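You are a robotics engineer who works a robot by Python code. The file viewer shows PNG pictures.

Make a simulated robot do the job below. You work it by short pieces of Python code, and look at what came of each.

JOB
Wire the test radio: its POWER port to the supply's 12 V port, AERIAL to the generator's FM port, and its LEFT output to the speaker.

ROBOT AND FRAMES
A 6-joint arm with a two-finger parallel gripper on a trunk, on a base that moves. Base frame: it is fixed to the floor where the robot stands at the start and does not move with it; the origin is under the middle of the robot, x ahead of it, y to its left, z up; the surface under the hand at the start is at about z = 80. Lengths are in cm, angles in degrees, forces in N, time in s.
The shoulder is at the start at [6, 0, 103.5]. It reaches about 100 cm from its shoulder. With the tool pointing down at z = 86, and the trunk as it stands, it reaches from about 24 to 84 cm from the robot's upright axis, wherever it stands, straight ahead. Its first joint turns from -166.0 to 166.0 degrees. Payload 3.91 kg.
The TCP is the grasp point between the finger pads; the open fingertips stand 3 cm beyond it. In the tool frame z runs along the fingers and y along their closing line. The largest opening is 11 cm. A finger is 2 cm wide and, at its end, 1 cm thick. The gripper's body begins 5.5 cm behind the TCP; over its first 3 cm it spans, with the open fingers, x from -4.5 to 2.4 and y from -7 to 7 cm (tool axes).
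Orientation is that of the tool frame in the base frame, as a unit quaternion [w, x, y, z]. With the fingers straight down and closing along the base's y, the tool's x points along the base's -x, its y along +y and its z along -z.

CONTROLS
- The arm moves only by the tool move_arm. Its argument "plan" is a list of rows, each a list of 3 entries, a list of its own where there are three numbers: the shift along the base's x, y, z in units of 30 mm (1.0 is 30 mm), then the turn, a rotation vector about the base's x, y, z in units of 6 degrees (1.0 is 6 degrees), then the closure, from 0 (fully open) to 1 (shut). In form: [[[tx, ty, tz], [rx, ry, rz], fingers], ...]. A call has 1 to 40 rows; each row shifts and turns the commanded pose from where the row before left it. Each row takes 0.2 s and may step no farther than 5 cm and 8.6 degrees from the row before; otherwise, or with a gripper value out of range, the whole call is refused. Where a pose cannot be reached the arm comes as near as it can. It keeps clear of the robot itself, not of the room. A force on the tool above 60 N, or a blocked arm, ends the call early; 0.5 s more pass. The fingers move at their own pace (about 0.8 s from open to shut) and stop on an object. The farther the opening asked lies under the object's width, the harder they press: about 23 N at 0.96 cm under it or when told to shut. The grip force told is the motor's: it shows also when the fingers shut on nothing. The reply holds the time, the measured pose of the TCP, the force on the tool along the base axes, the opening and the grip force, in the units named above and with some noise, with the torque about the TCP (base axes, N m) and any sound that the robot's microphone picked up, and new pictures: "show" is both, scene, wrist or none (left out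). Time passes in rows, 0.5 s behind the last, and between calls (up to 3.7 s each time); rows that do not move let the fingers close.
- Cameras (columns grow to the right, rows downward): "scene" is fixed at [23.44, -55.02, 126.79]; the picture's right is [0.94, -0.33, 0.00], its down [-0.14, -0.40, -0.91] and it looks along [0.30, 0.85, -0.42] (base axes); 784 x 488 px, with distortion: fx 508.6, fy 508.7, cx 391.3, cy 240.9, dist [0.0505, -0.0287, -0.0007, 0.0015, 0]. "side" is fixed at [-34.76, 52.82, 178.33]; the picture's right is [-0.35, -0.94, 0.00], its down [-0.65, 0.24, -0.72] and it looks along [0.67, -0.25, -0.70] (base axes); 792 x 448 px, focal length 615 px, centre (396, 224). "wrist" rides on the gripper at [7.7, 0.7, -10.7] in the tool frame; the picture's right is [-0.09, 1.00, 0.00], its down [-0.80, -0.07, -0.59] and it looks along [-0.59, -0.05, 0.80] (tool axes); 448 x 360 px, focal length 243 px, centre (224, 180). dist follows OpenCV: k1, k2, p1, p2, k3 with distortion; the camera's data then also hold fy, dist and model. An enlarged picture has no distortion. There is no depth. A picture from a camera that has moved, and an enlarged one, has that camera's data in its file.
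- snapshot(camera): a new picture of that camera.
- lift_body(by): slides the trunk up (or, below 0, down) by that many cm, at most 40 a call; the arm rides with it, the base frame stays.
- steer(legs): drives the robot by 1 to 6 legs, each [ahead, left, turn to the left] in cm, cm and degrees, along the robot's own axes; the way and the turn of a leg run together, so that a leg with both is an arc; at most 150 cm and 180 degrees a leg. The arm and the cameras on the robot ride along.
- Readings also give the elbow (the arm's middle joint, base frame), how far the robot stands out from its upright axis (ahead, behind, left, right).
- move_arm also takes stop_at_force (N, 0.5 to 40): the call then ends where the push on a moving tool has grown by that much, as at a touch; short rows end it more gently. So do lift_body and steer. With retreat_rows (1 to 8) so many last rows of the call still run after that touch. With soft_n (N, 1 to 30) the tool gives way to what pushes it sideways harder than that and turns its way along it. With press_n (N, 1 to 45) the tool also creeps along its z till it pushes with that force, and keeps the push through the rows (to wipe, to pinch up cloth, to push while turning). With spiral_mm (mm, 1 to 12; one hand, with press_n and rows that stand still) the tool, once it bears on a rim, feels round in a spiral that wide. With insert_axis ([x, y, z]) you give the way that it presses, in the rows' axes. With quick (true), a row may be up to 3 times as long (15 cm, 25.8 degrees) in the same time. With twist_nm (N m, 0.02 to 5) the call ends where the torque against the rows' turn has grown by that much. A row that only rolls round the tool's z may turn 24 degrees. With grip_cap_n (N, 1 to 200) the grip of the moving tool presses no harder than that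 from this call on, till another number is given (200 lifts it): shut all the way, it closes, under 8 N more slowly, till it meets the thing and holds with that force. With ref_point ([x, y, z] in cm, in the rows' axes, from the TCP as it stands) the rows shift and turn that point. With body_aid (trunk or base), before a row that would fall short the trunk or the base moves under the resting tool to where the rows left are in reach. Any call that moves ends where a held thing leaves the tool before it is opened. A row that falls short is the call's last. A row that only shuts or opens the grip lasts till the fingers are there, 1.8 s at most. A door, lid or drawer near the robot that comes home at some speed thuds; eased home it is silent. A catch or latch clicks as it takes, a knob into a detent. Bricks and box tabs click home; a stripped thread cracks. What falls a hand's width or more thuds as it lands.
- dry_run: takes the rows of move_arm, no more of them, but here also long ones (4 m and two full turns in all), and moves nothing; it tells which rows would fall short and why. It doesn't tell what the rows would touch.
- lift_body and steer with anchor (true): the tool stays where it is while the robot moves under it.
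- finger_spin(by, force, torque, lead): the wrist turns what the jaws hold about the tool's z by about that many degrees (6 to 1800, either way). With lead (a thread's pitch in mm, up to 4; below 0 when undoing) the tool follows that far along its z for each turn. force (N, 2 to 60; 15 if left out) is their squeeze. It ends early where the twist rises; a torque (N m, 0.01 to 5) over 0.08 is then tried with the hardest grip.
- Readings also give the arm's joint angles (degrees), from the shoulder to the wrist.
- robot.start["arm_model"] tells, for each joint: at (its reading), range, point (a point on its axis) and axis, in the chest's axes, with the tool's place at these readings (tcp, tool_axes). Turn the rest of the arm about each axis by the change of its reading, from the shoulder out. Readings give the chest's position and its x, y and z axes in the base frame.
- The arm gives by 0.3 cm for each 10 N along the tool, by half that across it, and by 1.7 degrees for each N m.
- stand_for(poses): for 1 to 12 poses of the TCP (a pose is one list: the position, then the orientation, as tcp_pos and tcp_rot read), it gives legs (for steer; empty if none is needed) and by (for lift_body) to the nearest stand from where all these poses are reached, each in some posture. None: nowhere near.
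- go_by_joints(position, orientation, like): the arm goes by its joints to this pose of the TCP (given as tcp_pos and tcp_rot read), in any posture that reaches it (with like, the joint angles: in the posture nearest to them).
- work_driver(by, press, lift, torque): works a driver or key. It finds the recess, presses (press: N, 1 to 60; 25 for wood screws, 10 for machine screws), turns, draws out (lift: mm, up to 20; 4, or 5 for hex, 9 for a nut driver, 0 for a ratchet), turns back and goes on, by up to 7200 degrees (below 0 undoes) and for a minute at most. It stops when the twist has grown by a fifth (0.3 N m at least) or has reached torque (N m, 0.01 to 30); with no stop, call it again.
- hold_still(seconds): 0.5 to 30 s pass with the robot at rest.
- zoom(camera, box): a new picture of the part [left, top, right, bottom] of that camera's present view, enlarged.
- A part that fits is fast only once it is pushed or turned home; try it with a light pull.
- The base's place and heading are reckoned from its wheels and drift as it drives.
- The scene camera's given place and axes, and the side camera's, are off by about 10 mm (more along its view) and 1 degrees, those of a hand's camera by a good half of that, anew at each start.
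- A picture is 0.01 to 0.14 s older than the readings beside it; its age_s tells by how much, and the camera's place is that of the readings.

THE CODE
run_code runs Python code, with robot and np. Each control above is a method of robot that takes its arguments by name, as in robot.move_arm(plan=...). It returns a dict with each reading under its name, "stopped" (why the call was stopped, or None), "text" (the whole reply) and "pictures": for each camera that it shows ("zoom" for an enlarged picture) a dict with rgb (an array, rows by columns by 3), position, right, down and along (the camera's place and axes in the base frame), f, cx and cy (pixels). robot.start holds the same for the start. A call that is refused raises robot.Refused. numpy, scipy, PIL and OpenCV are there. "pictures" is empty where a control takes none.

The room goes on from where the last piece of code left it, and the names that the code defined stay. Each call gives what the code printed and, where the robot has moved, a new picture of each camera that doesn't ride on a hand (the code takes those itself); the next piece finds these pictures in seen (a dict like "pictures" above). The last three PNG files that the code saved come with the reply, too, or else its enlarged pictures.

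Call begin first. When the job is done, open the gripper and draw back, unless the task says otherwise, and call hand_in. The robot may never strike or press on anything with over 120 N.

Request:
begin()

```text
The code runs in /workdir/runs/start0.
t: 0.0
tcp_pos: [47.34, 21.21, 117.0]
tcp_rot: [0.0, 0.0, 1.0, 0.0]
contact_force: [-0.4, 0.4, 0.1]
wrist_torque: [0.08, 0.01, -0.01]
gripper_width: 10.98
finger_force: 0.0
joint angles: [-35.1, 20.6, 0.0, 74.1, 0.0, 85.3, 35.1]
elbow: [14.84, 5.98, 145.26]
trunk travel left (down, up): [-45.0, 9.0]
robot x, y, heading: [-0.04, 0.04, -0.0]
stands out: [52.4, 28.0, 31.3, 28.0]
chest position: [0.11, 0.07, 103.57]
chest axes: [[1.0, 0.0, -0.0006], [0.0, 1.0, -0.0007], [0.0006, 0.0007, 1.0]]
at 0 s; pictures: scene, side
```

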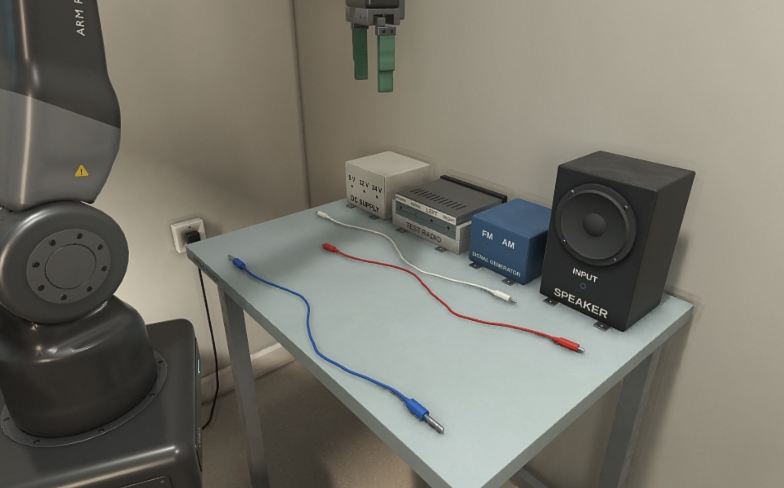

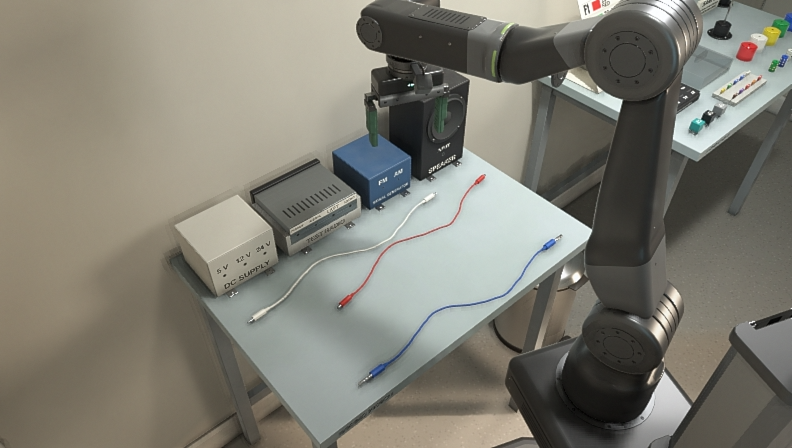

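```python
print({k:(v if k!='pictures' else None) for k,v in robot.start.items()})
from PIL import Image
def save(p,name):
    Image.fromarray(np.asarray(p['rgb']).astype(np.uint8)).save(name)
def zoom(cam,box,name=None):
    r=robot.zoom(camera=cam,box=box)
    p=r['pictures']['zoom']
    if name: save(p,name)
    return p
z1=zoom('scene',[335,140,485,260],'z1.png')
z2=zoom('scene',[460,190,640,340],'z2.png')
z3=zoom('side',[200,180,380,310],'z3.png')
print({k:v for k,v in z1.items() if k!='rgb'}, z1['rgb'].shape)
```

```text
{'stopped': None, 'text': 't: 0.0\ntcp_pos: [47.34, 21.21, 117.0]\ntcp_rot: [0.0, 0.0, 1.0, 0.0]\ncontact_force: [-0.4, 0.4, 0.1]\nwrist_torque: [0.08, 0.01, -0.01]\ngripper_width: 10.98\nfinger_force: 0.0\njoint angles: [-35.1, 20.6, 0.0, 74.1, 0.0, 85.3, 35.1]\nelbow: [14.84, 5.98, 145.26]\ntrunk travel left (down, up): [-45.0, 9.0]\nrobot x, y, heading: [-0.04, 0.04, -0.0]\nstands out: [52.4, 28.0, 31.3, 28.0]\nchest position: [0.11, 0.07, 103.57]\nchest axes: [[1.0, 0.0, -0.0006], [0.0, 1.0, -0.0007], [0.0006, 0.0007, 1.0]]', 't': 0.0, 'tcp_pos': [47.34, 21.21, 117.0], 'tcp_rot': [0.0, 0.0, 1.0, 0.0], 'contact_force': [-0.4, 0.4, 0.1], 'wrist_torque': [0.08, 0.01, -0.01], 'gripper_width': 10.98, 'finger_force': 0.0, 'joint angles': [-35.1, 20.6, 0.0, 74.1, 0.0, 85.3, 35.1], 'elbow': [14.84, 5.98, 145.26], 'trunk travel left (down, up)': [-45.0, 9.0], 'robot x, y, heading': [-0.04, 0.04, -0.0], 'stands out': [52.4, 28.0, 31.3, 28.0], 'chest position': [0.11, 0.07, 103.57], 'chest axes': [[1.0, 0.0, -0.0006], [0.0, 1.0, -0.0007], [0.0006, 0.0007, 1.0]], 'pictures': None, 'arm_model': {'at': [-35.07, 20.55, 0.0, 74.13, 0.0, 85.31, 35.07], 'range': [[-164.0, 164.0], [-84.0, 118.0], [0.0, 0.0], [2.0, 152.0], [-164.0, 164.0], [-115.0, 115.0], [-172.0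, 172.0]], 'point': [[5.95, -0.06, -17.98], [5.93, -0.07, 0.02], [9.63, 2.52, 12.1], [14.43, 5.88, 42.04], [23.5, 12.25, 36.13], [47.21, 20.94, 34.15], [47.21, 20.94, 27.15]], 'axis': [[0.0006, 0.0007, -1.0], [-0.5746, 0.8184, 0.0002], [0.0, 0.0, 0.0], [-0.5746, 0.8184, 0.0002], [0.8158, 0.5727, -0.0808], [-0.5746, 0.8184, 0.0002], [0.0007, 0.0007, -1.0]], 'slides': [False, False, False, False, False, False, False], 'tcp': [47.22, 20.95, 13.65], 'tool_axes': [[-1.0, -0.0001, -0.0007], [-0.0001, 1.0, 0.0007], [0.0007, 0.0007, -1.0]]}}
{'position': array([ 23.44, -55.02, 126.79]), 'right': array([ 0.9434, -0.3316,  0.    ]), 'down': array([-0.1403, -0.3991, -0.9061]), 'along': array([ 0.3005,  0.8548, -0.423 ]), 'f': 2075.3, 'cx': 316.2, 'cy': 410.4, 'age_s': 0.121} (488, 784, 3)
at 0 s; pictures: z1.png, z2.png, z3.png
```

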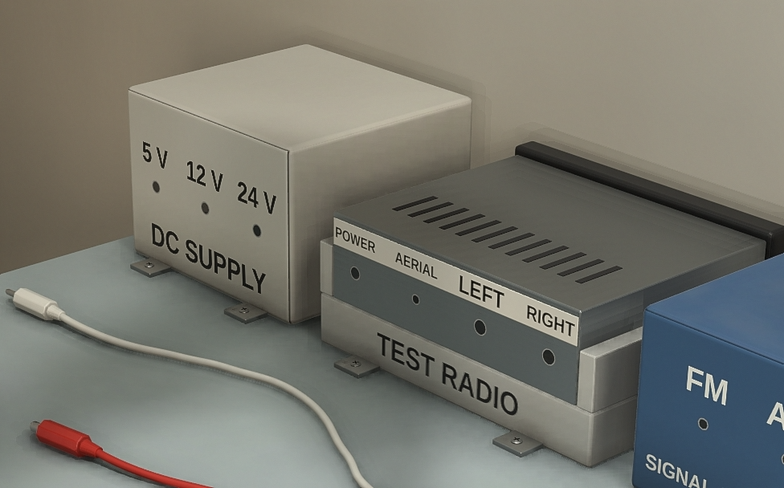

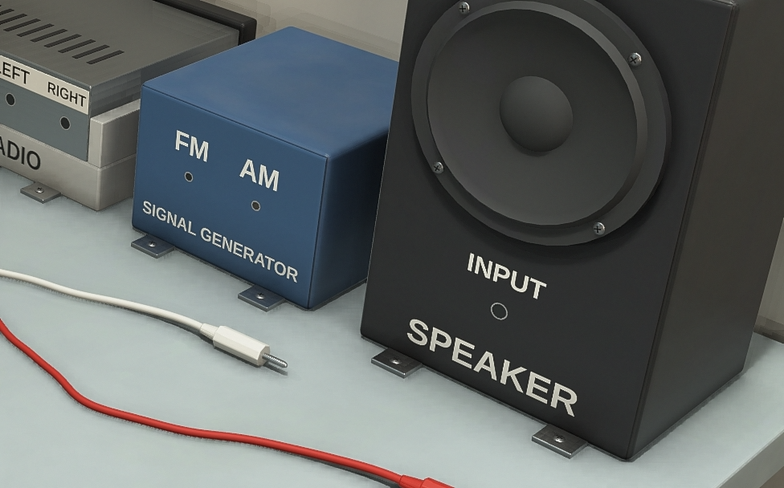

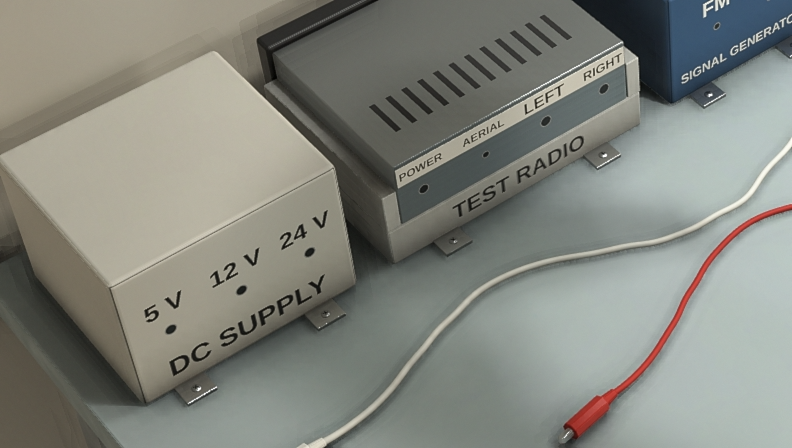

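```python
def tile(ps,cols,name,scale=1.0):
    ims=[Image.fromarray(np.asarray(p['rgb']).astype(np.uint8)) for p in ps]
    ims=[im.resize((int(im.width*scale),int(im.height*scale)),Image.LANCZOS) for im in ims]
    w=max(i.width for i in ims);h=max(i.height for i in ims)
    rows=(len(ims)+cols-1)//cols
    T=Image.new('RGB',(w*cols,h*rows))
    for k,im in enumerate(ims): T.paste(im,((k%cols)*w,(k//cols)*h))
    T.save(name)
def zc(cam,c,w=65):
    h=w*0.62 if cam=='scene' else (w*448/792 if cam=='side' else w*360/448)
    return zoom(cam,[c[0]-w,c[1]-h,c[0]+w,c[1]+h])
cs={'wL':(322,214),'wR':(504,297),'rL':(330,247),'rR':(568,345),'bL':(237,263),'bR':(424,415)}
cd={'wL':(257,317),'wR':(430,197),'rL':(344,301),'rR':(481,179),'bL':(373,375),'bR':(552,243)}
ZS={k:zc('scene',c,45) for k,c in cs.items()}
ZD={k:zc('side',c,45) for k,c in cd.items()}
tile(list(ZS.values()),2,'a.png',0.9)
tile(list(ZD.values()),2,'b.png',0.9)
for k in ZS: print(k,ZS[k]['f'],ZS[k]['rgb'].shape,ZD[k]['f'],ZD[k]['rgb'].shape)
```

```text
wL 4436.7 (488, 784, 3) 5406.2 (448, 792, 3)
wR 4456.1 (488, 784, 3) 5406.2 (448, 792, 3)
rL 4436.7 (488, 784, 3) 5406.2 (448, 792, 3)
rR 4462.6 (488, 784, 3) 5406.2 (448, 792, 3)
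bL 4462.6 (488, 784, 3) 5406.2 (448, 792, 3)
bR 4452.9 (488, 784, 3) 5406.2 (448, 792, 3)
at 0 s; pictures: a.png, b.png
```

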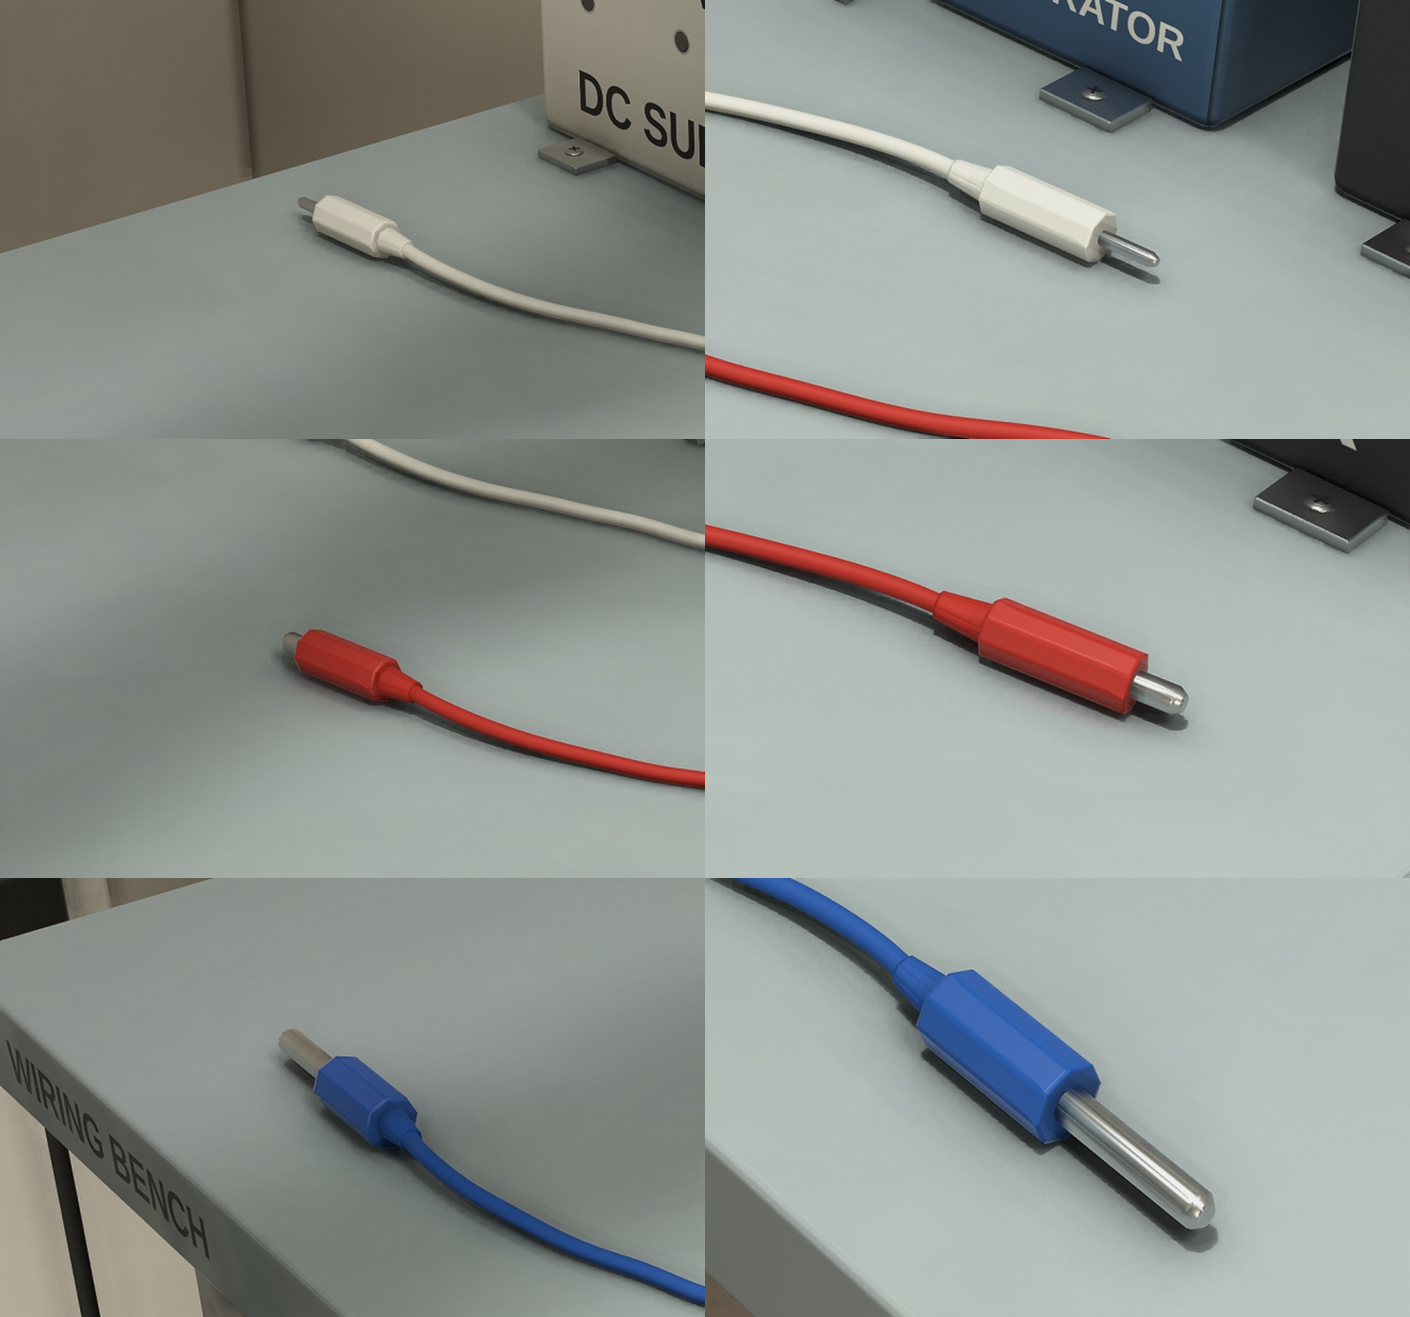

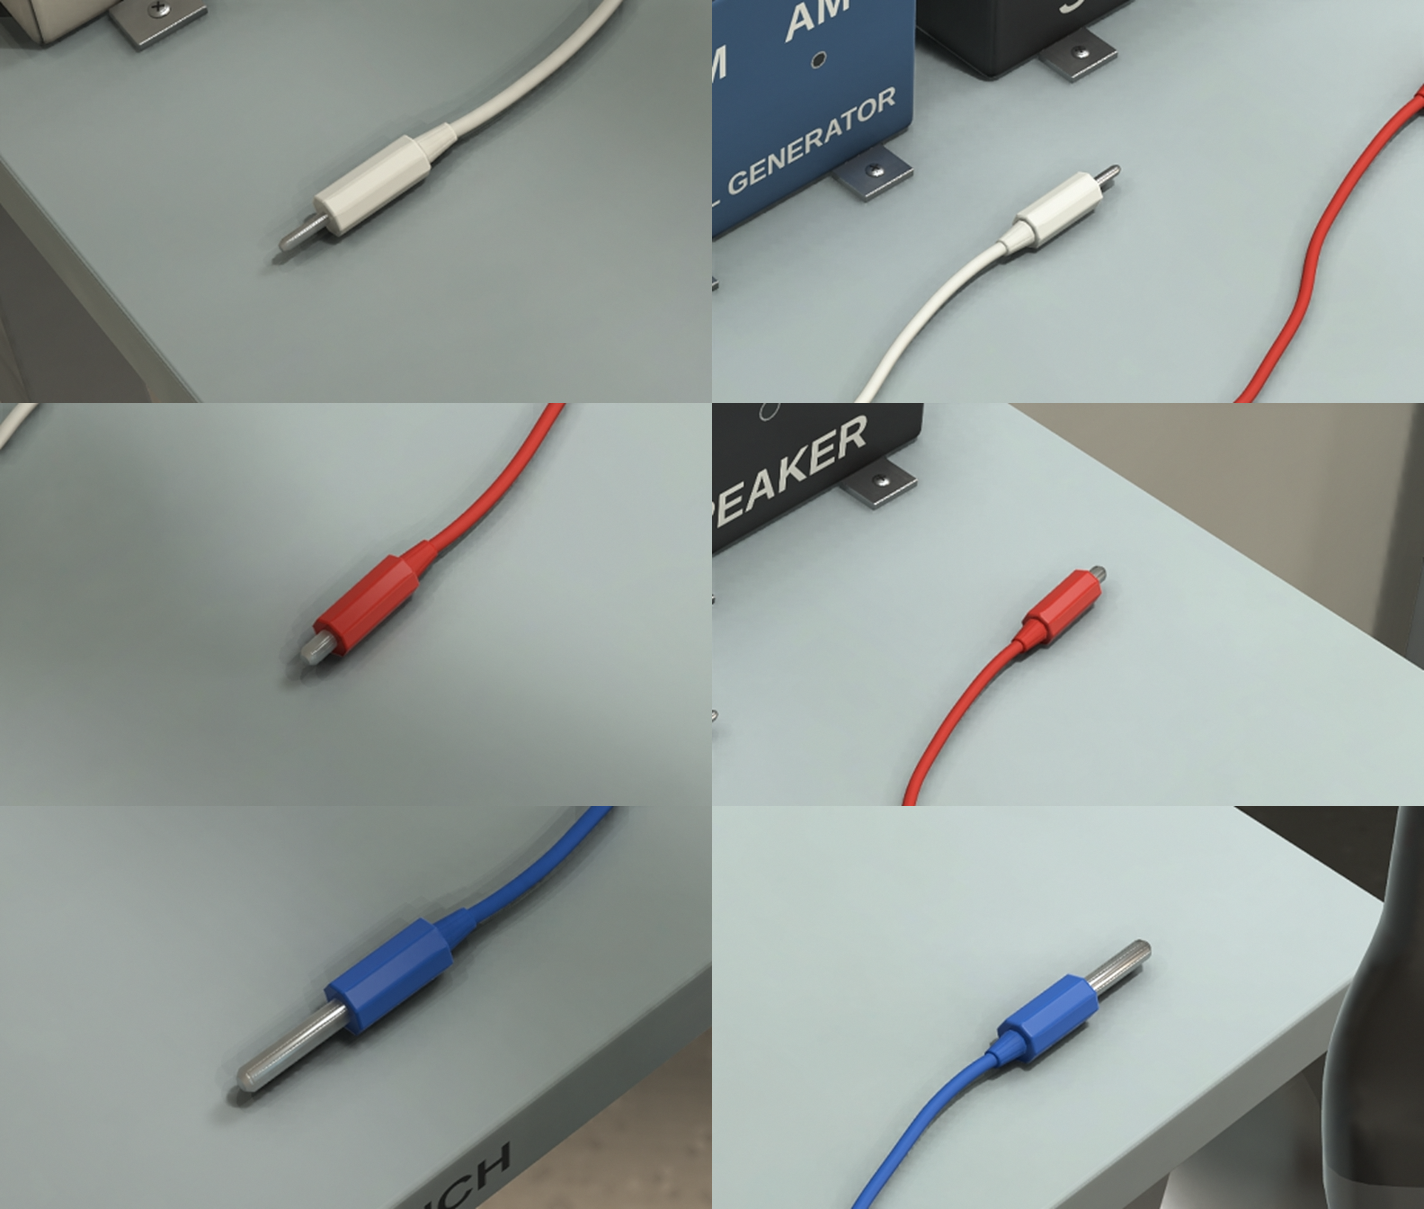

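```python
from scipy.spatial.transform import Rotation as Rot
def ray(p,uv):
    d=np.array(p['right'])*(uv[0]-p['cx'])/p['f']+np.array(p['down'])*(uv[1]-p['cy'])/p['f']+np.array(p['along'])
    return np.array(p['position'],float),d/np.linalg.norm(d)
def proj(p,X):
    v=np.asarray(X,float)-np.array(p['position'])
    z=v@np.array(p['along'])
    return np.stack([p['cx']+p['f']*(v@np.array(p['right']))/z,p['cy']+p['f']*(v@np.array(p['down']))/z],-1)
def tri(rays):
    A=np.zeros((3,3));b=np.zeros(3)
    for o,d in rays:
        M=np.eye(3)-np.outer(d,d);A+=M;b+=M@o
    X=np.linalg.solve(A,b)
    return X,[float(np.linalg.norm(np.cross(X-o,d))) for o,d in rays]
def onz(p,uv,z):
    o,d=ray(p,uv);return o+d*(z-o[2])/d[2]
np.set_printoptions(precision=3,suppress=True,linewidth=160)
ports0={'5V':((156,187),(171,329)),'12V':((205,208),(242,290)),'24V':((257,231),(309,252)),'POWER':((355,273),(424,188)),'AERIAL':((416,299),(486,154)),'LEFT':((480,327),(546,121)),'RIGHT':((548,357),(604,88)),'FM':((703,424),(717,26))}
for k,(a,b) in ports0.items(): print(k,*tri([ray(z1,a),ray(z3,b)]))
ts={'wL':(300,202),'wR':(1158-705,261),'rL':(285,638-439),'rR':(1185-705,703-439),'bL':(285,1037-878),'bR':(1207-705,1217-878)}
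td={'wL':(282,247),'wR':(1118-712,169),'rL':(309,658-403),'rR':(1101-712,570-403),'bL':(243,1085-806),'bR':(1146-712,945-806)}
for k in ts:
    a=np.array(ts[k])/0.9;b=np.array(td[k])/0.9
    print(k,*tri([ray(ZS[k],a),ray(ZD[k],b)]), onz(ZS[k],a,80.6),onz(ZD[k],b,80.6))
r=robot.snapshot(camera='wrist');print(r.keys());p=r['pictures']['wrist'];print({k:v for k,v in p.items() if k!='rgb'});save(p,'w.png')
```

```text
5V [52.409 56.949 86.858] [0.6618819820505256, 0.6618819820505312]
12V [54.083 52.59  86.801] [0.6808642213930329, 0.6808642213930348]
24V [55.82  48.303 86.692] [0.664047925513231, 0.6640479255132049]
POWER [58.757 40.602 86.64 ] [0.6676663745652963, 0.6676663745652807]
AERIAL [60.453 36.248 86.569] [0.6955514121332835, 0.6955514121332439]
LEFT [62.121 31.89  86.504] [0.6998467472241053, 0.6998467472240903]
RIGHT [63.803 27.516 86.464] [0.6647218692175877, 0.664721869217598]
FM [67.245 18.59  86.327] [0.6982737889212496, 0.6982737889212726]
wL [42.881 54.94  82.384] [0.5849322350981407, 0.5849322350981334] [44.304 60.371 80.6  ] [43.566 54.906 80.6  ]
wR [66.06   5.672 81.767] [0.7113956600512625, 0.7113956600512361] [68.18   7.971 80.6  ] [66.243  5.334 80.6  ]
rL [40.519 37.55  82.154] [0.5739104220066187, 0.5739104220066107] [41.725 41.591 80.6  ] [41.005 37.281 80.6  ]
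rR [68.237 -8.347 81.635] [0.6561160260572213, 0.6561160260572304] [70.218 -6.761 80.6  ] [68.375 -8.713 80.6  ]
bL [22.613 38.996 82.101] [0.45002568403314624, 0.4500256840331584] [22.98  42.722 80.6  ] [22.991 38.708 80.6  ]
bR [ 43.458 -15.023  81.359] [0.5454677923404971, 0.5454677923404991] [ 44.385 -13.991  80.6  ] [ 43.381 -15.447  80.6  ]
dict_keys(['stopped', 'text', 'taken', 'pictures'])
{'position': array([ 39.59,  21.9 , 127.77]), 'right': array([ 0.087,  0.996, -0.001]), 'down': array([ 0.802, -0.07 ,  0.593]), 'along': array([ 0.591, -0.052, -0.805]), 'f': 243.4, 'cx': 224.0, 'cy': 180.0, 'age_s': 0.049}
at 0 s; pictures: w.png
```

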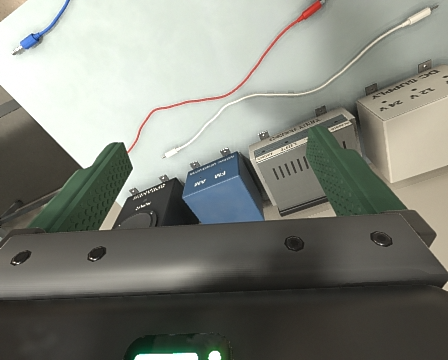

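```python
g1=zoom('side',[320,30,500,160],'g1.png')
g2=zoom('scene',[300,0,460,100],'g2.png')
g3=zoom('side',[360,60,520,200],'g3.png')
```

```text
at 0 s; pictures: g1.png, g2.png, g3.png
```

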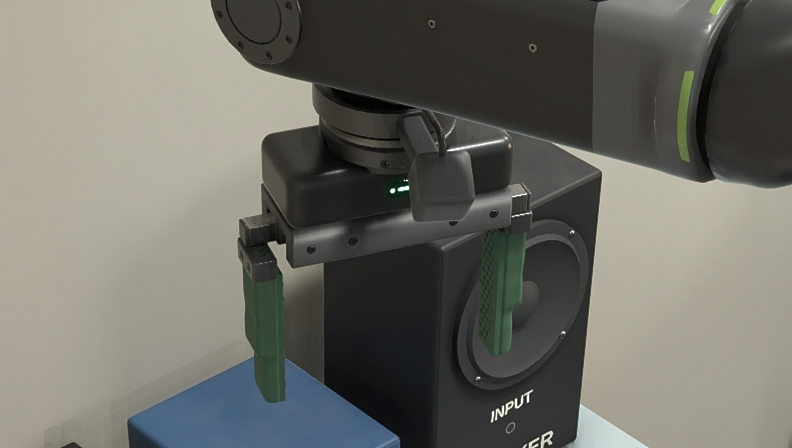

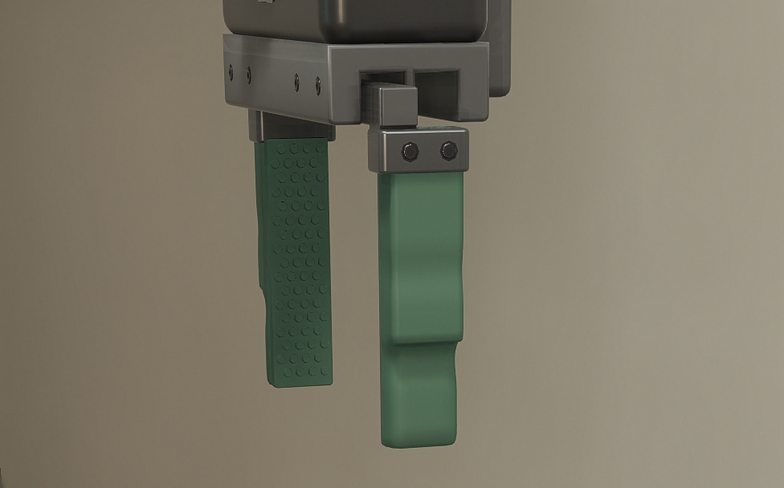

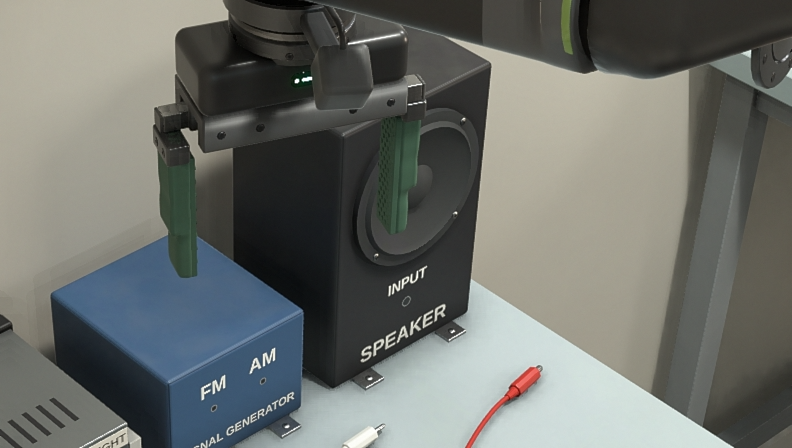

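```python
def q2R(q): return Rot.from_quat([q[1],q[2],q[3],q[0]]).as_matrix()
def R2q(R):
    q=Rot.from_matrix(R).as_quat();return [q[3],q[0],q[1],q[2]]
def Rt(psi,th,roll=0):
    a=np.radians(psi);t=np.radians(th)
    d=np.array([np.cos(a),np.sin(a),0]);Z=np.array([0,0,1.])
    z=np.sin(t)*d-np.cos(t)*Z;x=-np.cos(t)*d-np.sin(t)*Z;y=np.cross(z,x)
    R=np.stack([x,y,z],1)
    return Rot.from_rotvec(d*np.radians(roll)).as_matrix()@R
S={'p':np.array(robot.start['tcp_pos']),'R':q2R(robot.start['tcp_rot']),'g':0.0,'last':robot.start}
def upd(r):
    S['p']=np.array(r['tcp_pos'],float);S['R']=q2R(r['tcp_rot']);S['last']=r;return r
def brief(r):
    R=q2R(r['tcp_rot']);y=R[:,1]
    psi=np.degrees(np.arctan2(-y[0],y[1]));d=np.array([np.cos(np.radians(psi)),np.sin(np.radians(psi)),0])
    th=np.degrees(np.arctan2(R[:,2]@d,-R[2,2]))
    print('t%.0f'%r['t'],'p',r['tcp_pos'],'psi %.2f th %.2f roll %.2f'%(psi,th,np.degrees(np.arcsin(y[2]))),'F',r['contact_force'],'w',r['gripper_width'],'gf',r['finger_force'],'stop',r['stopped'])
def rows_to(p,R,g=None,step=2.5,rstep=6,p0=None,R0=None,n=None):
    p0=S['p'] if p0 is None else p0;R0=S['R'] if R0 is None else R0
    g=S['g'] if g is None else g
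    dp=np.asarray(p,float)-p0;rv=np.degrees(Rot.from_matrix(R@R0.T).as_rotvec())
    if n is None: n=max(1,int(np.ceil(max(np.linalg.norm(dp)/step,np.linalg.norm(rv)/rstep))))
    return [[list(map(float,dp/n/3)),list(map(float,rv/n/6)),float(g)] for _ in range(n)]
def go(p,R=None,g=None,step=2.5,rstep=6,quiet=False,**kw):
    R=S['R'] if R is None else R
    if g is not None: S['g']=g
    rows=rows_to(p,R,None,step,rstep)
    while rows:
        r=upd(robot.move_arm(plan=rows[:40],**kw));rows=rows[40:]
        if r['stopped']: break
    if not quiet: brief(r)
    return r
def dry(p,R):
    r=robot.dry_run(plan=rows_to(p,R,None,2.5,6)[:40]);print(r['text'])
HD=21.1
Nn=np.array([np.cos(np.radians(HD)),np.sin(np.radians(HD)),0]);Uu=np.array([Nn[1],-Nn[0],0]);Zz=np.array([0,0,1.])
O=np.array([58.76,40.6,0])
def W(u,n,z): return O+u*Uu+n*Nn+z*Zz
def UN(X): 
    X=np.asarray(X,float);return np.stack([(X-O)@Uu,(X-O)@Nn,X[...,2]],-1)
dry(W(5,-14,102),Rt(HD,20))
r=go(W(5,-14,102),Rt(HD,20));print(r['text'])
r=robot.snapshot(camera='wrist');p=r['pictures']['wrist'];save(p,'w.png');print(r['text'],r['taken'])
```

```text
every row is in reach
t3 p [47.53, 30.61, 102.07] psi 21.05 th 20.02 roll -0.09 F [-0.4, 0.2, 0.1] w 10.98 gf 0.0 stop None
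t: 2.7
tcp_pos: [47.53, 30.61, 102.07]
tcp_rot: [0.171, -0.18, 0.968, 0.031]
contact_force: [-0.4, 0.2, 0.1]
wrist_torque: [0.01, 0.0, -0.01]
gripper_width: 10.98
finger_force: 0.0
joint angles: [-47.0, 28.2, 0.0, 94.7, -13.7, 39.7, 35.2]
elbow: [17.05, 11.57, 144.07]
joints allow a turn about the tool's z of: [130.0, -200.0]
trunk travel left (down, up): [-45.0, 9.0]
robot x, y, heading: [-0.04, 0.04, -0.0]
stands out: [51.6, 28.0, 37.8, 28.0]
chest position: [0.1, 0.1, 103.57]
chest axes: [[1.0, 0.0, -0.0006], [0.0, 1.0, -0.001], [0.0006, 0.001, 1.0]]
taken
at 3 s; pictures: scene, side, w.png
```

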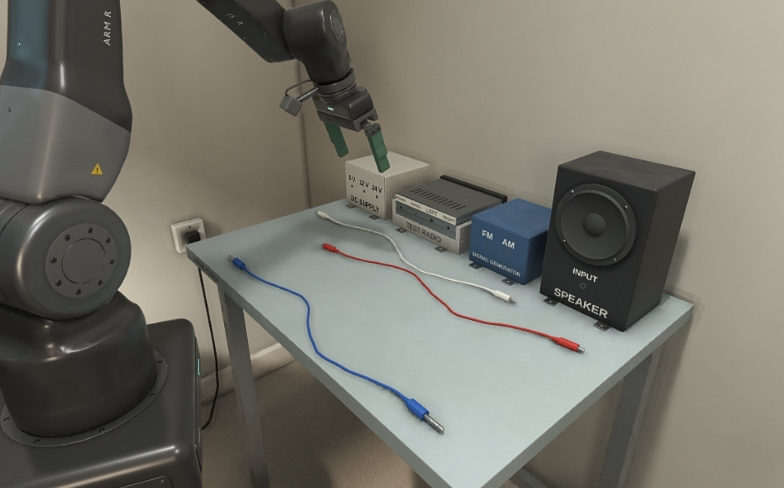

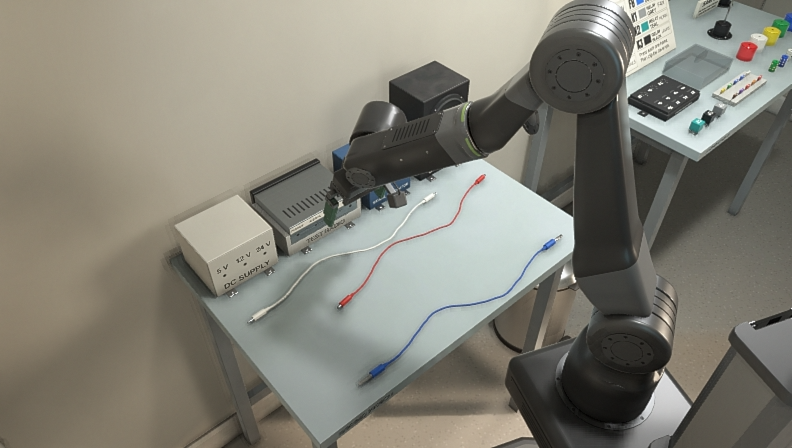

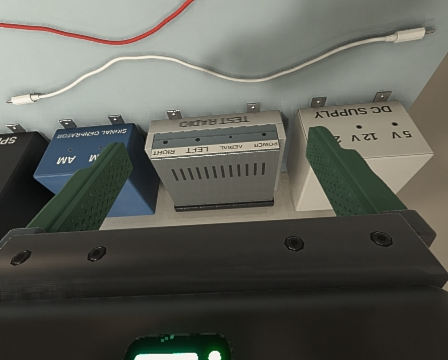

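```python
import cv2
P0={'5V':W(-17.5,0,85.6),'12V':W(-12.9,0,85.6),'24V':W(-8.2,0,85.6),'POWER':W(0,0,85.6),'AERIAL':W(4.67,0,85.6),'LEFT':W(9.33,0,85.6),'RIGHT':W(14,0,85.6),'FM':W(23.6,0,85.6),'AM':W(28.3,0,85.6),'SPK':W(43,0,85.6)}
def wsnap():
    r=robot.snapshot(camera='wrist');return r['pictures']['wrist']
def wzoom(uv,w=37.3):
    h=w*360/448
    u=min(max(uv[0],w),448-w);v=min(max(uv[1],h),360-h)
    return zoom('wrist',[u-w,v-h,u+w,v+h])
p=wsnap()
zs=[]
for k in ['5V','12V','POWER','AERIAL','LEFT','RIGHT','AM']:
    uv=proj(p,P0[k]);z=wzoom(uv);zs.append(z);print(k,uv,{a:b for a,b in z.items() if a!='rgb'},z['rgb'].shape)
tile(zs,4,'a.png')
```

```text
5V [397.753 124.305] {'position': array([ 37.03,  27.39, 109.22]), 'right': array([-0.281,  0.959,  0.028]), 'down': array([0.536, 0.133, 0.833]), 'along': array([ 0.796,  0.249, -0.552]), 'f': 1460.6, 'cx': -818.8, 'cy': 514.2, 'age_s': 0.046} (360, 448, 3)
12V [362.576 127.065] {'position': array([ 37.03,  27.39, 109.22]), 'right': array([-0.281,  0.959,  0.028]), 'down': array([0.536, 0.133, 0.833]), 'along': array([ 0.796,  0.249, -0.552]), 'f': 1461.9, 'cx': -608.3, 'cy': 498.0, 'age_s': 0.046} (360, 448, 3)
POWER [266.69  134.591] {'position': array([ 37.03,  27.39, 109.22]), 'right': array([-0.281,  0.959,  0.028]), 'down': array([0.536, 0.133, 0.833]), 'along': array([ 0.796,  0.249, -0.552]), 'f': 1460.6, 'cx': -32.2, 'cy': 452.4, 'age_s': 0.046} (360, 448, 3)
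AERIAL [232.946 137.239] {'position': array([ 37.03,  27.39, 109.22]), 'right': array([-0.281,  0.959,  0.028]), 'down': array([0.536, 0.133, 0.833]), 'along': array([ 0.796,  0.249, -0.552]), 'f': 1461.9, 'cx': 170.6, 'cy': 436.7, 'age_s': 0.046} (360, 448, 3)
LEFT [199.769 139.843] {'position': array([ 37.03,  27.39, 109.22]), 'right': array([-0.281,  0.959,  0.028]), 'down': array([0.536, 0.133, 0.833]), 'along': array([ 0.796,  0.249, -0.552]), 'f': 1461.9, 'cx': 369.3, 'cy': 421.1, 'age_s': 0.046} (360, 448, 3)
RIGHT [167.006 142.414] {'position': array([ 37.03,  27.39, 109.22]), 'right': array([-0.281,  0.959,  0.028]), 'down': array([0.536, 0.133, 0.833]), 'along': array([ 0.796,  0.249, -0.552]), 'f': 1460.6, 'cx': 566.0, 'cy': 405.6, 'age_s': 0.046} (360, 448, 3)
AM [ 69.594 150.059] {'position': array([ 37.03,  27.39, 109.22]), 'right': array([-0.281,  0.959,  0.028]), 'down': array([0.536, 0.133, 0.833]), 'along': array([ 0.796,  0.249, -0.552]), 'f': 1461.9, 'cx': 1151.2, 'cy': 359.9, 'age_s': 0.046} (360, 448, 3)
at 3 s; pictures: a.png
```

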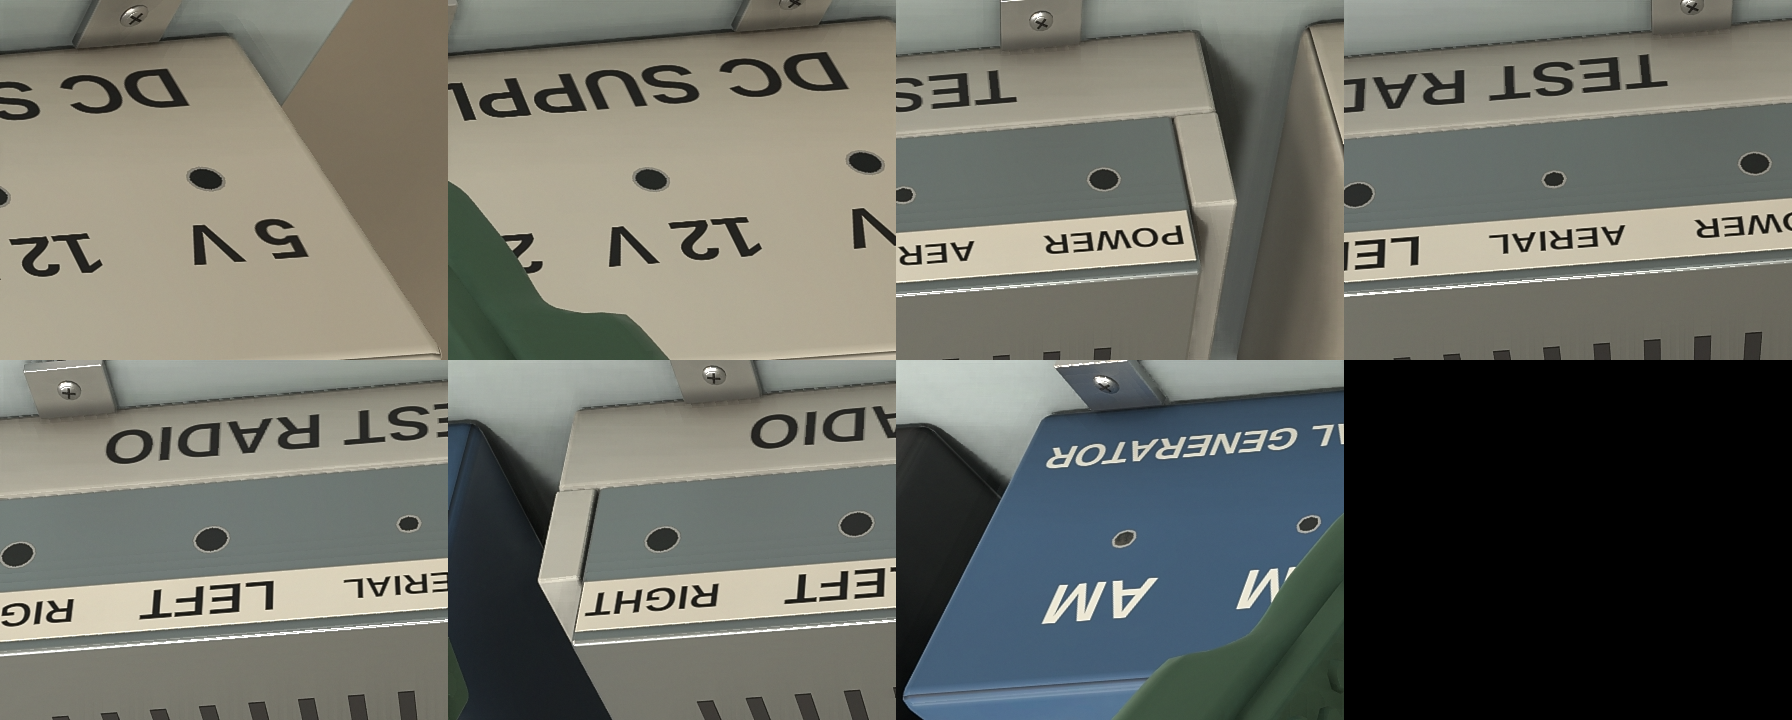

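```python
from scipy import ndimage as ndi
RAD={'5V':.29,'12V':.29,'24V':.29,'POWER':.29,'AERIAL':.19,'LEFT':.33,'RIGHT':.33,'FM':.19,'AM':.19,'SPK':.33}
def rect(p,C,a,b,half,res=0.01):
    s=np.arange(-half,half+1e-9,res)
    X=C+s[None,:,None]*a+s[:,None,None]*b
    uv=proj(p,X).astype(np.float32)
    return cv2.remap(np.asarray(p['rgb']).astype(np.uint8),uv[...,0]-0.5,uv[...,1]-0.5,cv2.INTER_CUBIC),s
def find_port(p,C,rad,half=1.6):
    im,s=rect(p,C,Uu,-Zz,half)
    g=np.log(im.astype(np.float32).mean(2)+20)
    best=None
    for r in np.arange(rad*0.8,rad*1.3,0.01):
        n=int((r+0.1)/0.01);yy,xx=np.mgrid[-n:n+1,-n:n+1]*0.01;rr=np.hypot(xx,yy)
        k1=np.exp(-((rr-r-0.025)/0.018)**2);k2=np.exp(-((rr-r+0.035)/0.022)**2)
        c=cv2.filter2D(g,-1,(k1/k1.sum()-k2/k2.sum()).astype(np.float32))
        c[:n]=c[-n:]=-9;c[:,:n]=c[:,-n:]=-9
        i,j=np.unravel_index(c.argmax(),c.shape)
        if best is None or c[i,j]>best[0]: best=(c[i,j],r,i,j)
    sc,r,i,j=best
    X=C+s[j]*Uu-s[i]*Zz
    vis=im.copy();cv2.circle(vis,(int(j),int(i)),int((r+0.12)/0.01),(255,0,0),1)
    return proj(p,X),sc,r,vis
def still(n=3):
    rs=[robot.hold_still(seconds=0.5) for _ in range(n)]
    p=np.mean([r['tcp_pos'] for r in rs],0)
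    R=Rot.from_matrix([q2R(r['tcp_rot']) for r in rs]).mean().as_matrix()
    upd(rs[-1]);S['p']=p;S['R']=R
    return rs
rs=still(6)
for r in rs: print(r['tcp_pos'],r['tcp_rot'],r['contact_force'],r['wrist_torque'])
print(rs[-1]['text'])
p=wsnap()
print(S['R'].T@(p['position']-S['p']),S['R'].T@p['right'],S['R'].T@p['down'],S['R'].T@p['along'])
vs=[]
for k,z in zip(['5V','12V','POWER','AERIAL','LEFT','RIGHT','AM'],zs):
    uv,sc,r,vis=find_port(z,P0[k],RAD[k]);print(k,uv,sc,r);vs.append({'rgb':vis})
tile(vs,4,'a.png')
```

```text
[47.55, 30.61, 102.1] [0.17, -0.18, 0.968, 0.031] [-1.0, 0.0, -0.1] [0.0, -0.04, -0.03]
[47.55, 30.62, 102.1] [0.172, -0.18, 0.968, 0.031] [-0.1, 0.2, -0.4] [0.01, 0.0, -0.02]
[47.55, 30.62, 102.1] [0.171, -0.18, 0.968, 0.031] [-0.5, 0.3, 0.6] [0.01, 0.0, -0.04]
[47.55, 30.62, 102.1] [0.171, -0.18, 0.968, 0.031] [-0.6, -0.2, -0.1] [0.02, 0.0, -0.01]
[47.55, 30.62, 102.1] [0.171, -0.18, 0.968, 0.031] [0.7, 0.0, 0.4] [0.0, -0.01, -0.02]
[47.55, 30.62, 102.1] [0.171, -0.18, 0.968, 0.031] [-1.1, 0.0, 0.0] [0.0, -0.03, 0.0]
t: 5.8
tcp_pos: [47.55, 30.62, 102.1]
tcp_rot: [0.171, -0.18, 0.968, 0.031]
contact_force: [-1.1, 0.0, 0.0]
mean force: [0.24, 0.22, -0.25]
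wrist_torque: [0.0, -0.03, 0.0]
gripper_width: 10.98
finger_force: 0.0
joint angles: [-46.9, 28.2, 0.0, 94.6, -13.7, 39.8, 35.1]
elbow: [17.05, 11.57, 144.07]
trunk travel left (down, up): [-45.0, 9.0]
robot x, y, heading: [-0.04, 0.04, -0.0]
stands out: [51.6, 28.0, 37.8, 28.0]
chest position: [0.1, 0.11, 103.57]
chest axes: [[1.0, 0.0, -0.0006], [0.0, 1.0, -0.001], [0.0006, 0.001, 1.0]]
[  7.836   0.754 -10.466] [-0.087  0.996  0.001] [-0.801 -0.07  -0.595] [-0.593 -0.052  0.804]
5V [205.928 179.079] 1.0200822 0.32200000000000006
12V [202.932 179.425] 0.9521184 0.32200000000000006
POWER [208.    179.555] 0.9957965 0.32200000000000006
AERIAL [210.029 179.398] 0.99259233 0.2220000000000001
LEFT [211.527 179.286] 0.97370666 0.3640000000000001
RIGHT [214.557 179.536] 0.9721963 0.3640000000000001
AM [228.216 178.8  ] 0.7669807 0.2220000000000001
at 6 s; pictures: scene, side, a.png
```

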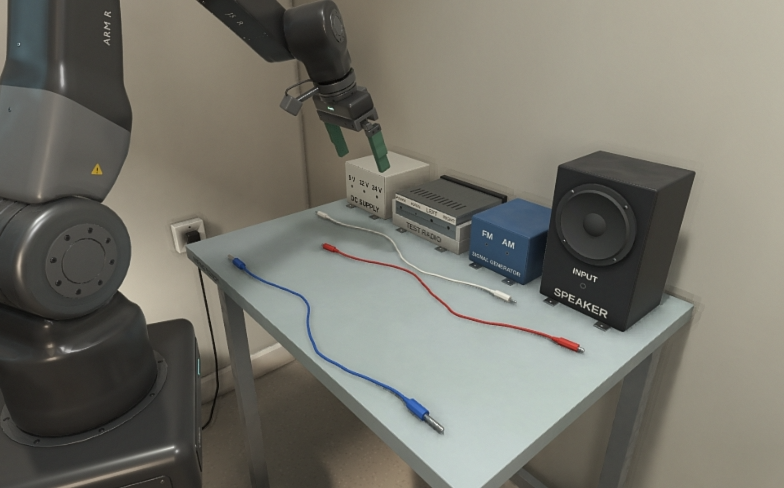

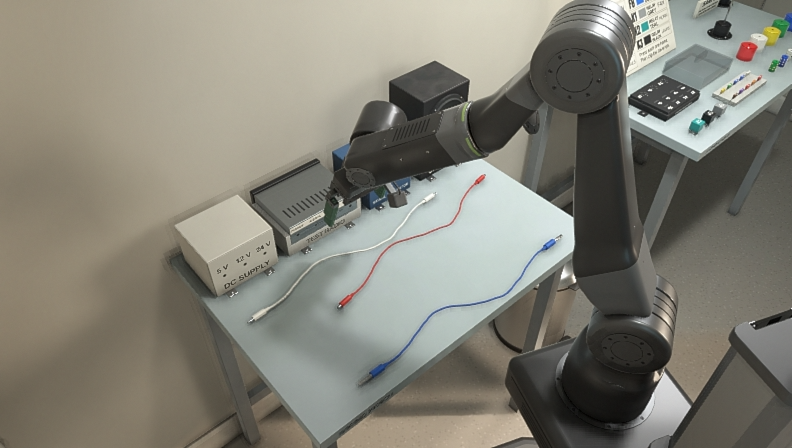

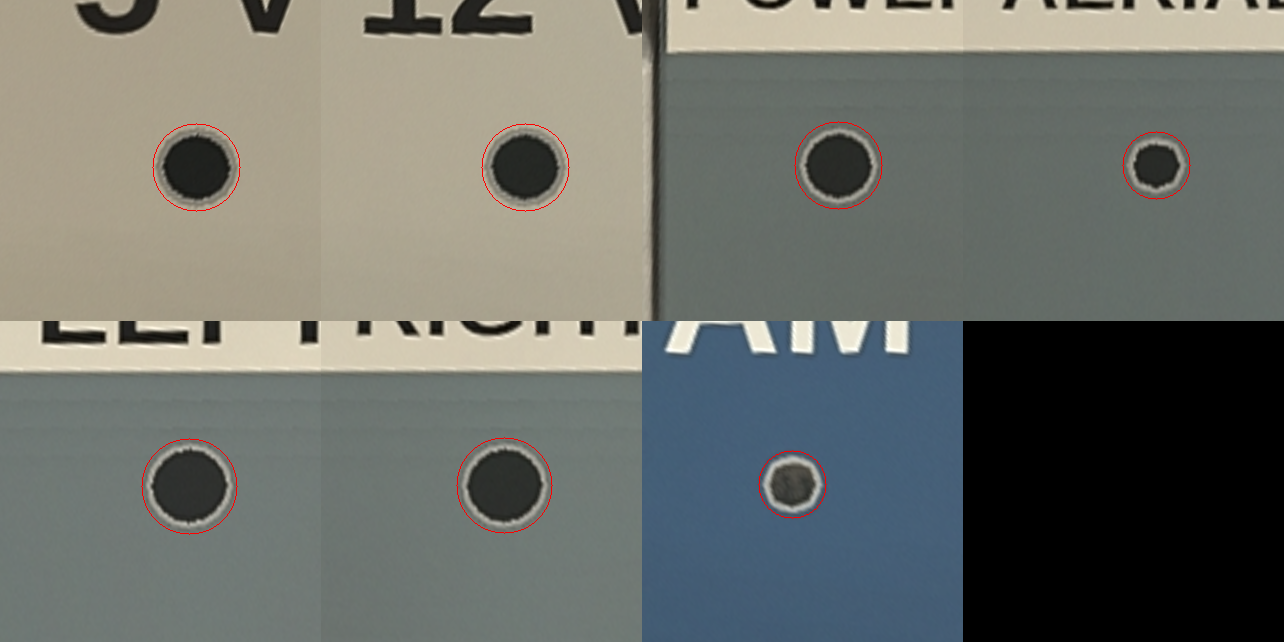

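```python
OBS=[];VIEWS=[]
def observe(names=None,half=1.4):
    rs=still(2);p=wsnap();vi=len(VIEWS)
    VIEWS.append({'p':S['p'].copy(),'R':S['R'].copy(),'cam':{k:v for k,v in p.items()},'j':rs[-1]['joint angles']})
    out=[]
    for k in (names or P0):
        uv=proj(p,P0[k])
        if not(12<uv[0]<436 and 12<uv[1]<205) or (P0[k]-p['position'])@p['along']<0: continue
        z=wzoom(uv)
        u,sc,r,vis=find_port(z,P0[k],RAD[k],half)
        if sc>0.5:
            OBS.append({'v':vi,'k':k,'xy':np.array([(u[0]-z['cx'])/z['f'],(u[1]-z['cy'])/z['f']]),'sc':sc,'r':r});out.append('%s %.2f'%(k,sc))
    print('   cam in tool',S['R'].T@(p['position']-S['p']),out)
observe()
for (u,n,z,dp,th) in [(-10,-14,98,0,25),(-14,-12,93,-15,35),(-12,-18,95,20,35),(3,-10,92,0,30),(10,-18,95,25,35),(20,-12,92,0,30),(28,-16,100,-20,15),(40,-14,93,0,30),(35,-20,100,25,30),(8,-9,103,0,0)]:
    r=go(W(u,n,z),Rt(HD+dp,th))
    if r['stopped']: break
    observe()
```

```text
cam in tool [  7.837   0.752 -10.467] ['5V 1.01', '12V 0.95', 'POWER 1.00', 'AERIAL 1.00', 'LEFT 0.97', 'RIGHT 0.98', 'FM 0.95', 'AM 0.77']
t8 p [41.97, 45.01, 98.09] psi 21.09 th 24.76 roll -0.15 F [0.3, -0.4, 0.4] w 10.98 gf 0.2 stop None
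   cam in tool [  7.753   0.534 -10.536] ['5V 0.97', '12V 0.98', '24V 0.96', 'POWER 0.97', 'LEFT 0.95', 'RIGHT 0.93']
t11 p [42.56, 49.24, 92.77] psi 5.94 th 35.21 roll 0.16 F [0.0, 0.2, 0.1] w 10.98 gf 0.0 stop None
   cam in tool [  7.543   0.676 -10.622] ['5V 0.82', '12V 0.81', '24V 0.92', 'POWER 0.93', 'RIGHT 0.83', 'FM 0.78']
t14 p [37.61, 45.42, 95.1] psi 41.46 th 34.91 roll -0.15 F [-0.1, -0.1, 0.6] w 10.98 gf 0.0 stop None
   cam in tool [  7.701   0.702 -10.642] ['5V 0.97', '12V 0.86', '24V 0.95', 'POWER 0.95', 'AERIAL 0.93']
t16 p [50.55, 34.18, 91.96] psi 21.25 th 30.08 roll 0.02 F [-0.1, -1.4, 0.4] w 10.98 gf 0.0 stop None
   cam in tool [  7.759   0.695 -10.559] ['12V 0.95', 'POWER 0.93', 'AERIAL 0.92', 'LEFT 0.92', 'FM 0.88']
t20 p [48.02, 29.23, 93.51] psi 32.65 th 31.16 roll -0.56 F [-1.2, 0.1, 0.2] w 10.98 gf 0.1 stop None
   cam in tool [  7.825   0.754 -10.652] ['5V 0.66', 'POWER 1.00', 'AERIAL 0.97', 'LEFT 0.95', 'RIGHT 0.93', 'FM 0.91']
t21 p [50.32, 25.19, 92.91] psi 28.98 th 30.37 roll -0.68 F [-0.5, 0.1, 0.6] w 10.98 gf 0.1 stop None
   cam in tool [  7.793   0.937 -10.66 ] ['12V 0.97', 'POWER 1.00', 'AERIAL 0.98', 'LEFT 0.92', 'RIGHT 0.97', 'AM 0.91']
t24 p [51.13, 20.95, 94.53] psi 22.52 th 26.84 roll 0.93 F [0.9, -0.5, 0.2] w 10.98 gf 0.1 stop None
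   cam in tool [  7.808   0.737 -10.741] ['24V 0.89', 'LEFT 0.96', 'RIGHT 0.95', 'FM 0.95']
t28 p [60.25, -1.74, 93.15] psi 20.92 th 30.21 roll 0.09 F [-0.5, -0.5, 0.9] w 10.98 gf 0.0 stop None
   cam in tool [  7.691   0.671 -10.5  ] ['FM 0.96', 'SPK 1.17']
t31 p [52.58, 0.81, 100.0] psi 46.24 th 30.03 roll 0.04 F [-1.8, -0.1, 0.5] w 10.98 gf 0.0 stop None
   cam in tool [  7.838   0.719 -10.654] ['12V 0.59', 'LEFT 0.85', 'RIGHT 0.87', 'FM 1.01', 'AM 1.00', 'SPK 0.96']
t34 p [52.84, 13.86, 100.98] psi 35.06 th 17.25 roll 2.29 F [-0.1, 0.6, 0.4] w 10.98 gf 0.1 stop None
   cam in tool [  7.654   0.717 -10.895] ['12V 0.79', '24V 0.86', 'LEFT 0.99', 'RIGHT 0.97', 'FM 0.99', 'AM 0.92', 'SPK 0.91']
at 35 s; pictures: scene, side, 162_zoom.png, 163_zoom.png, 164_zoom.png
```

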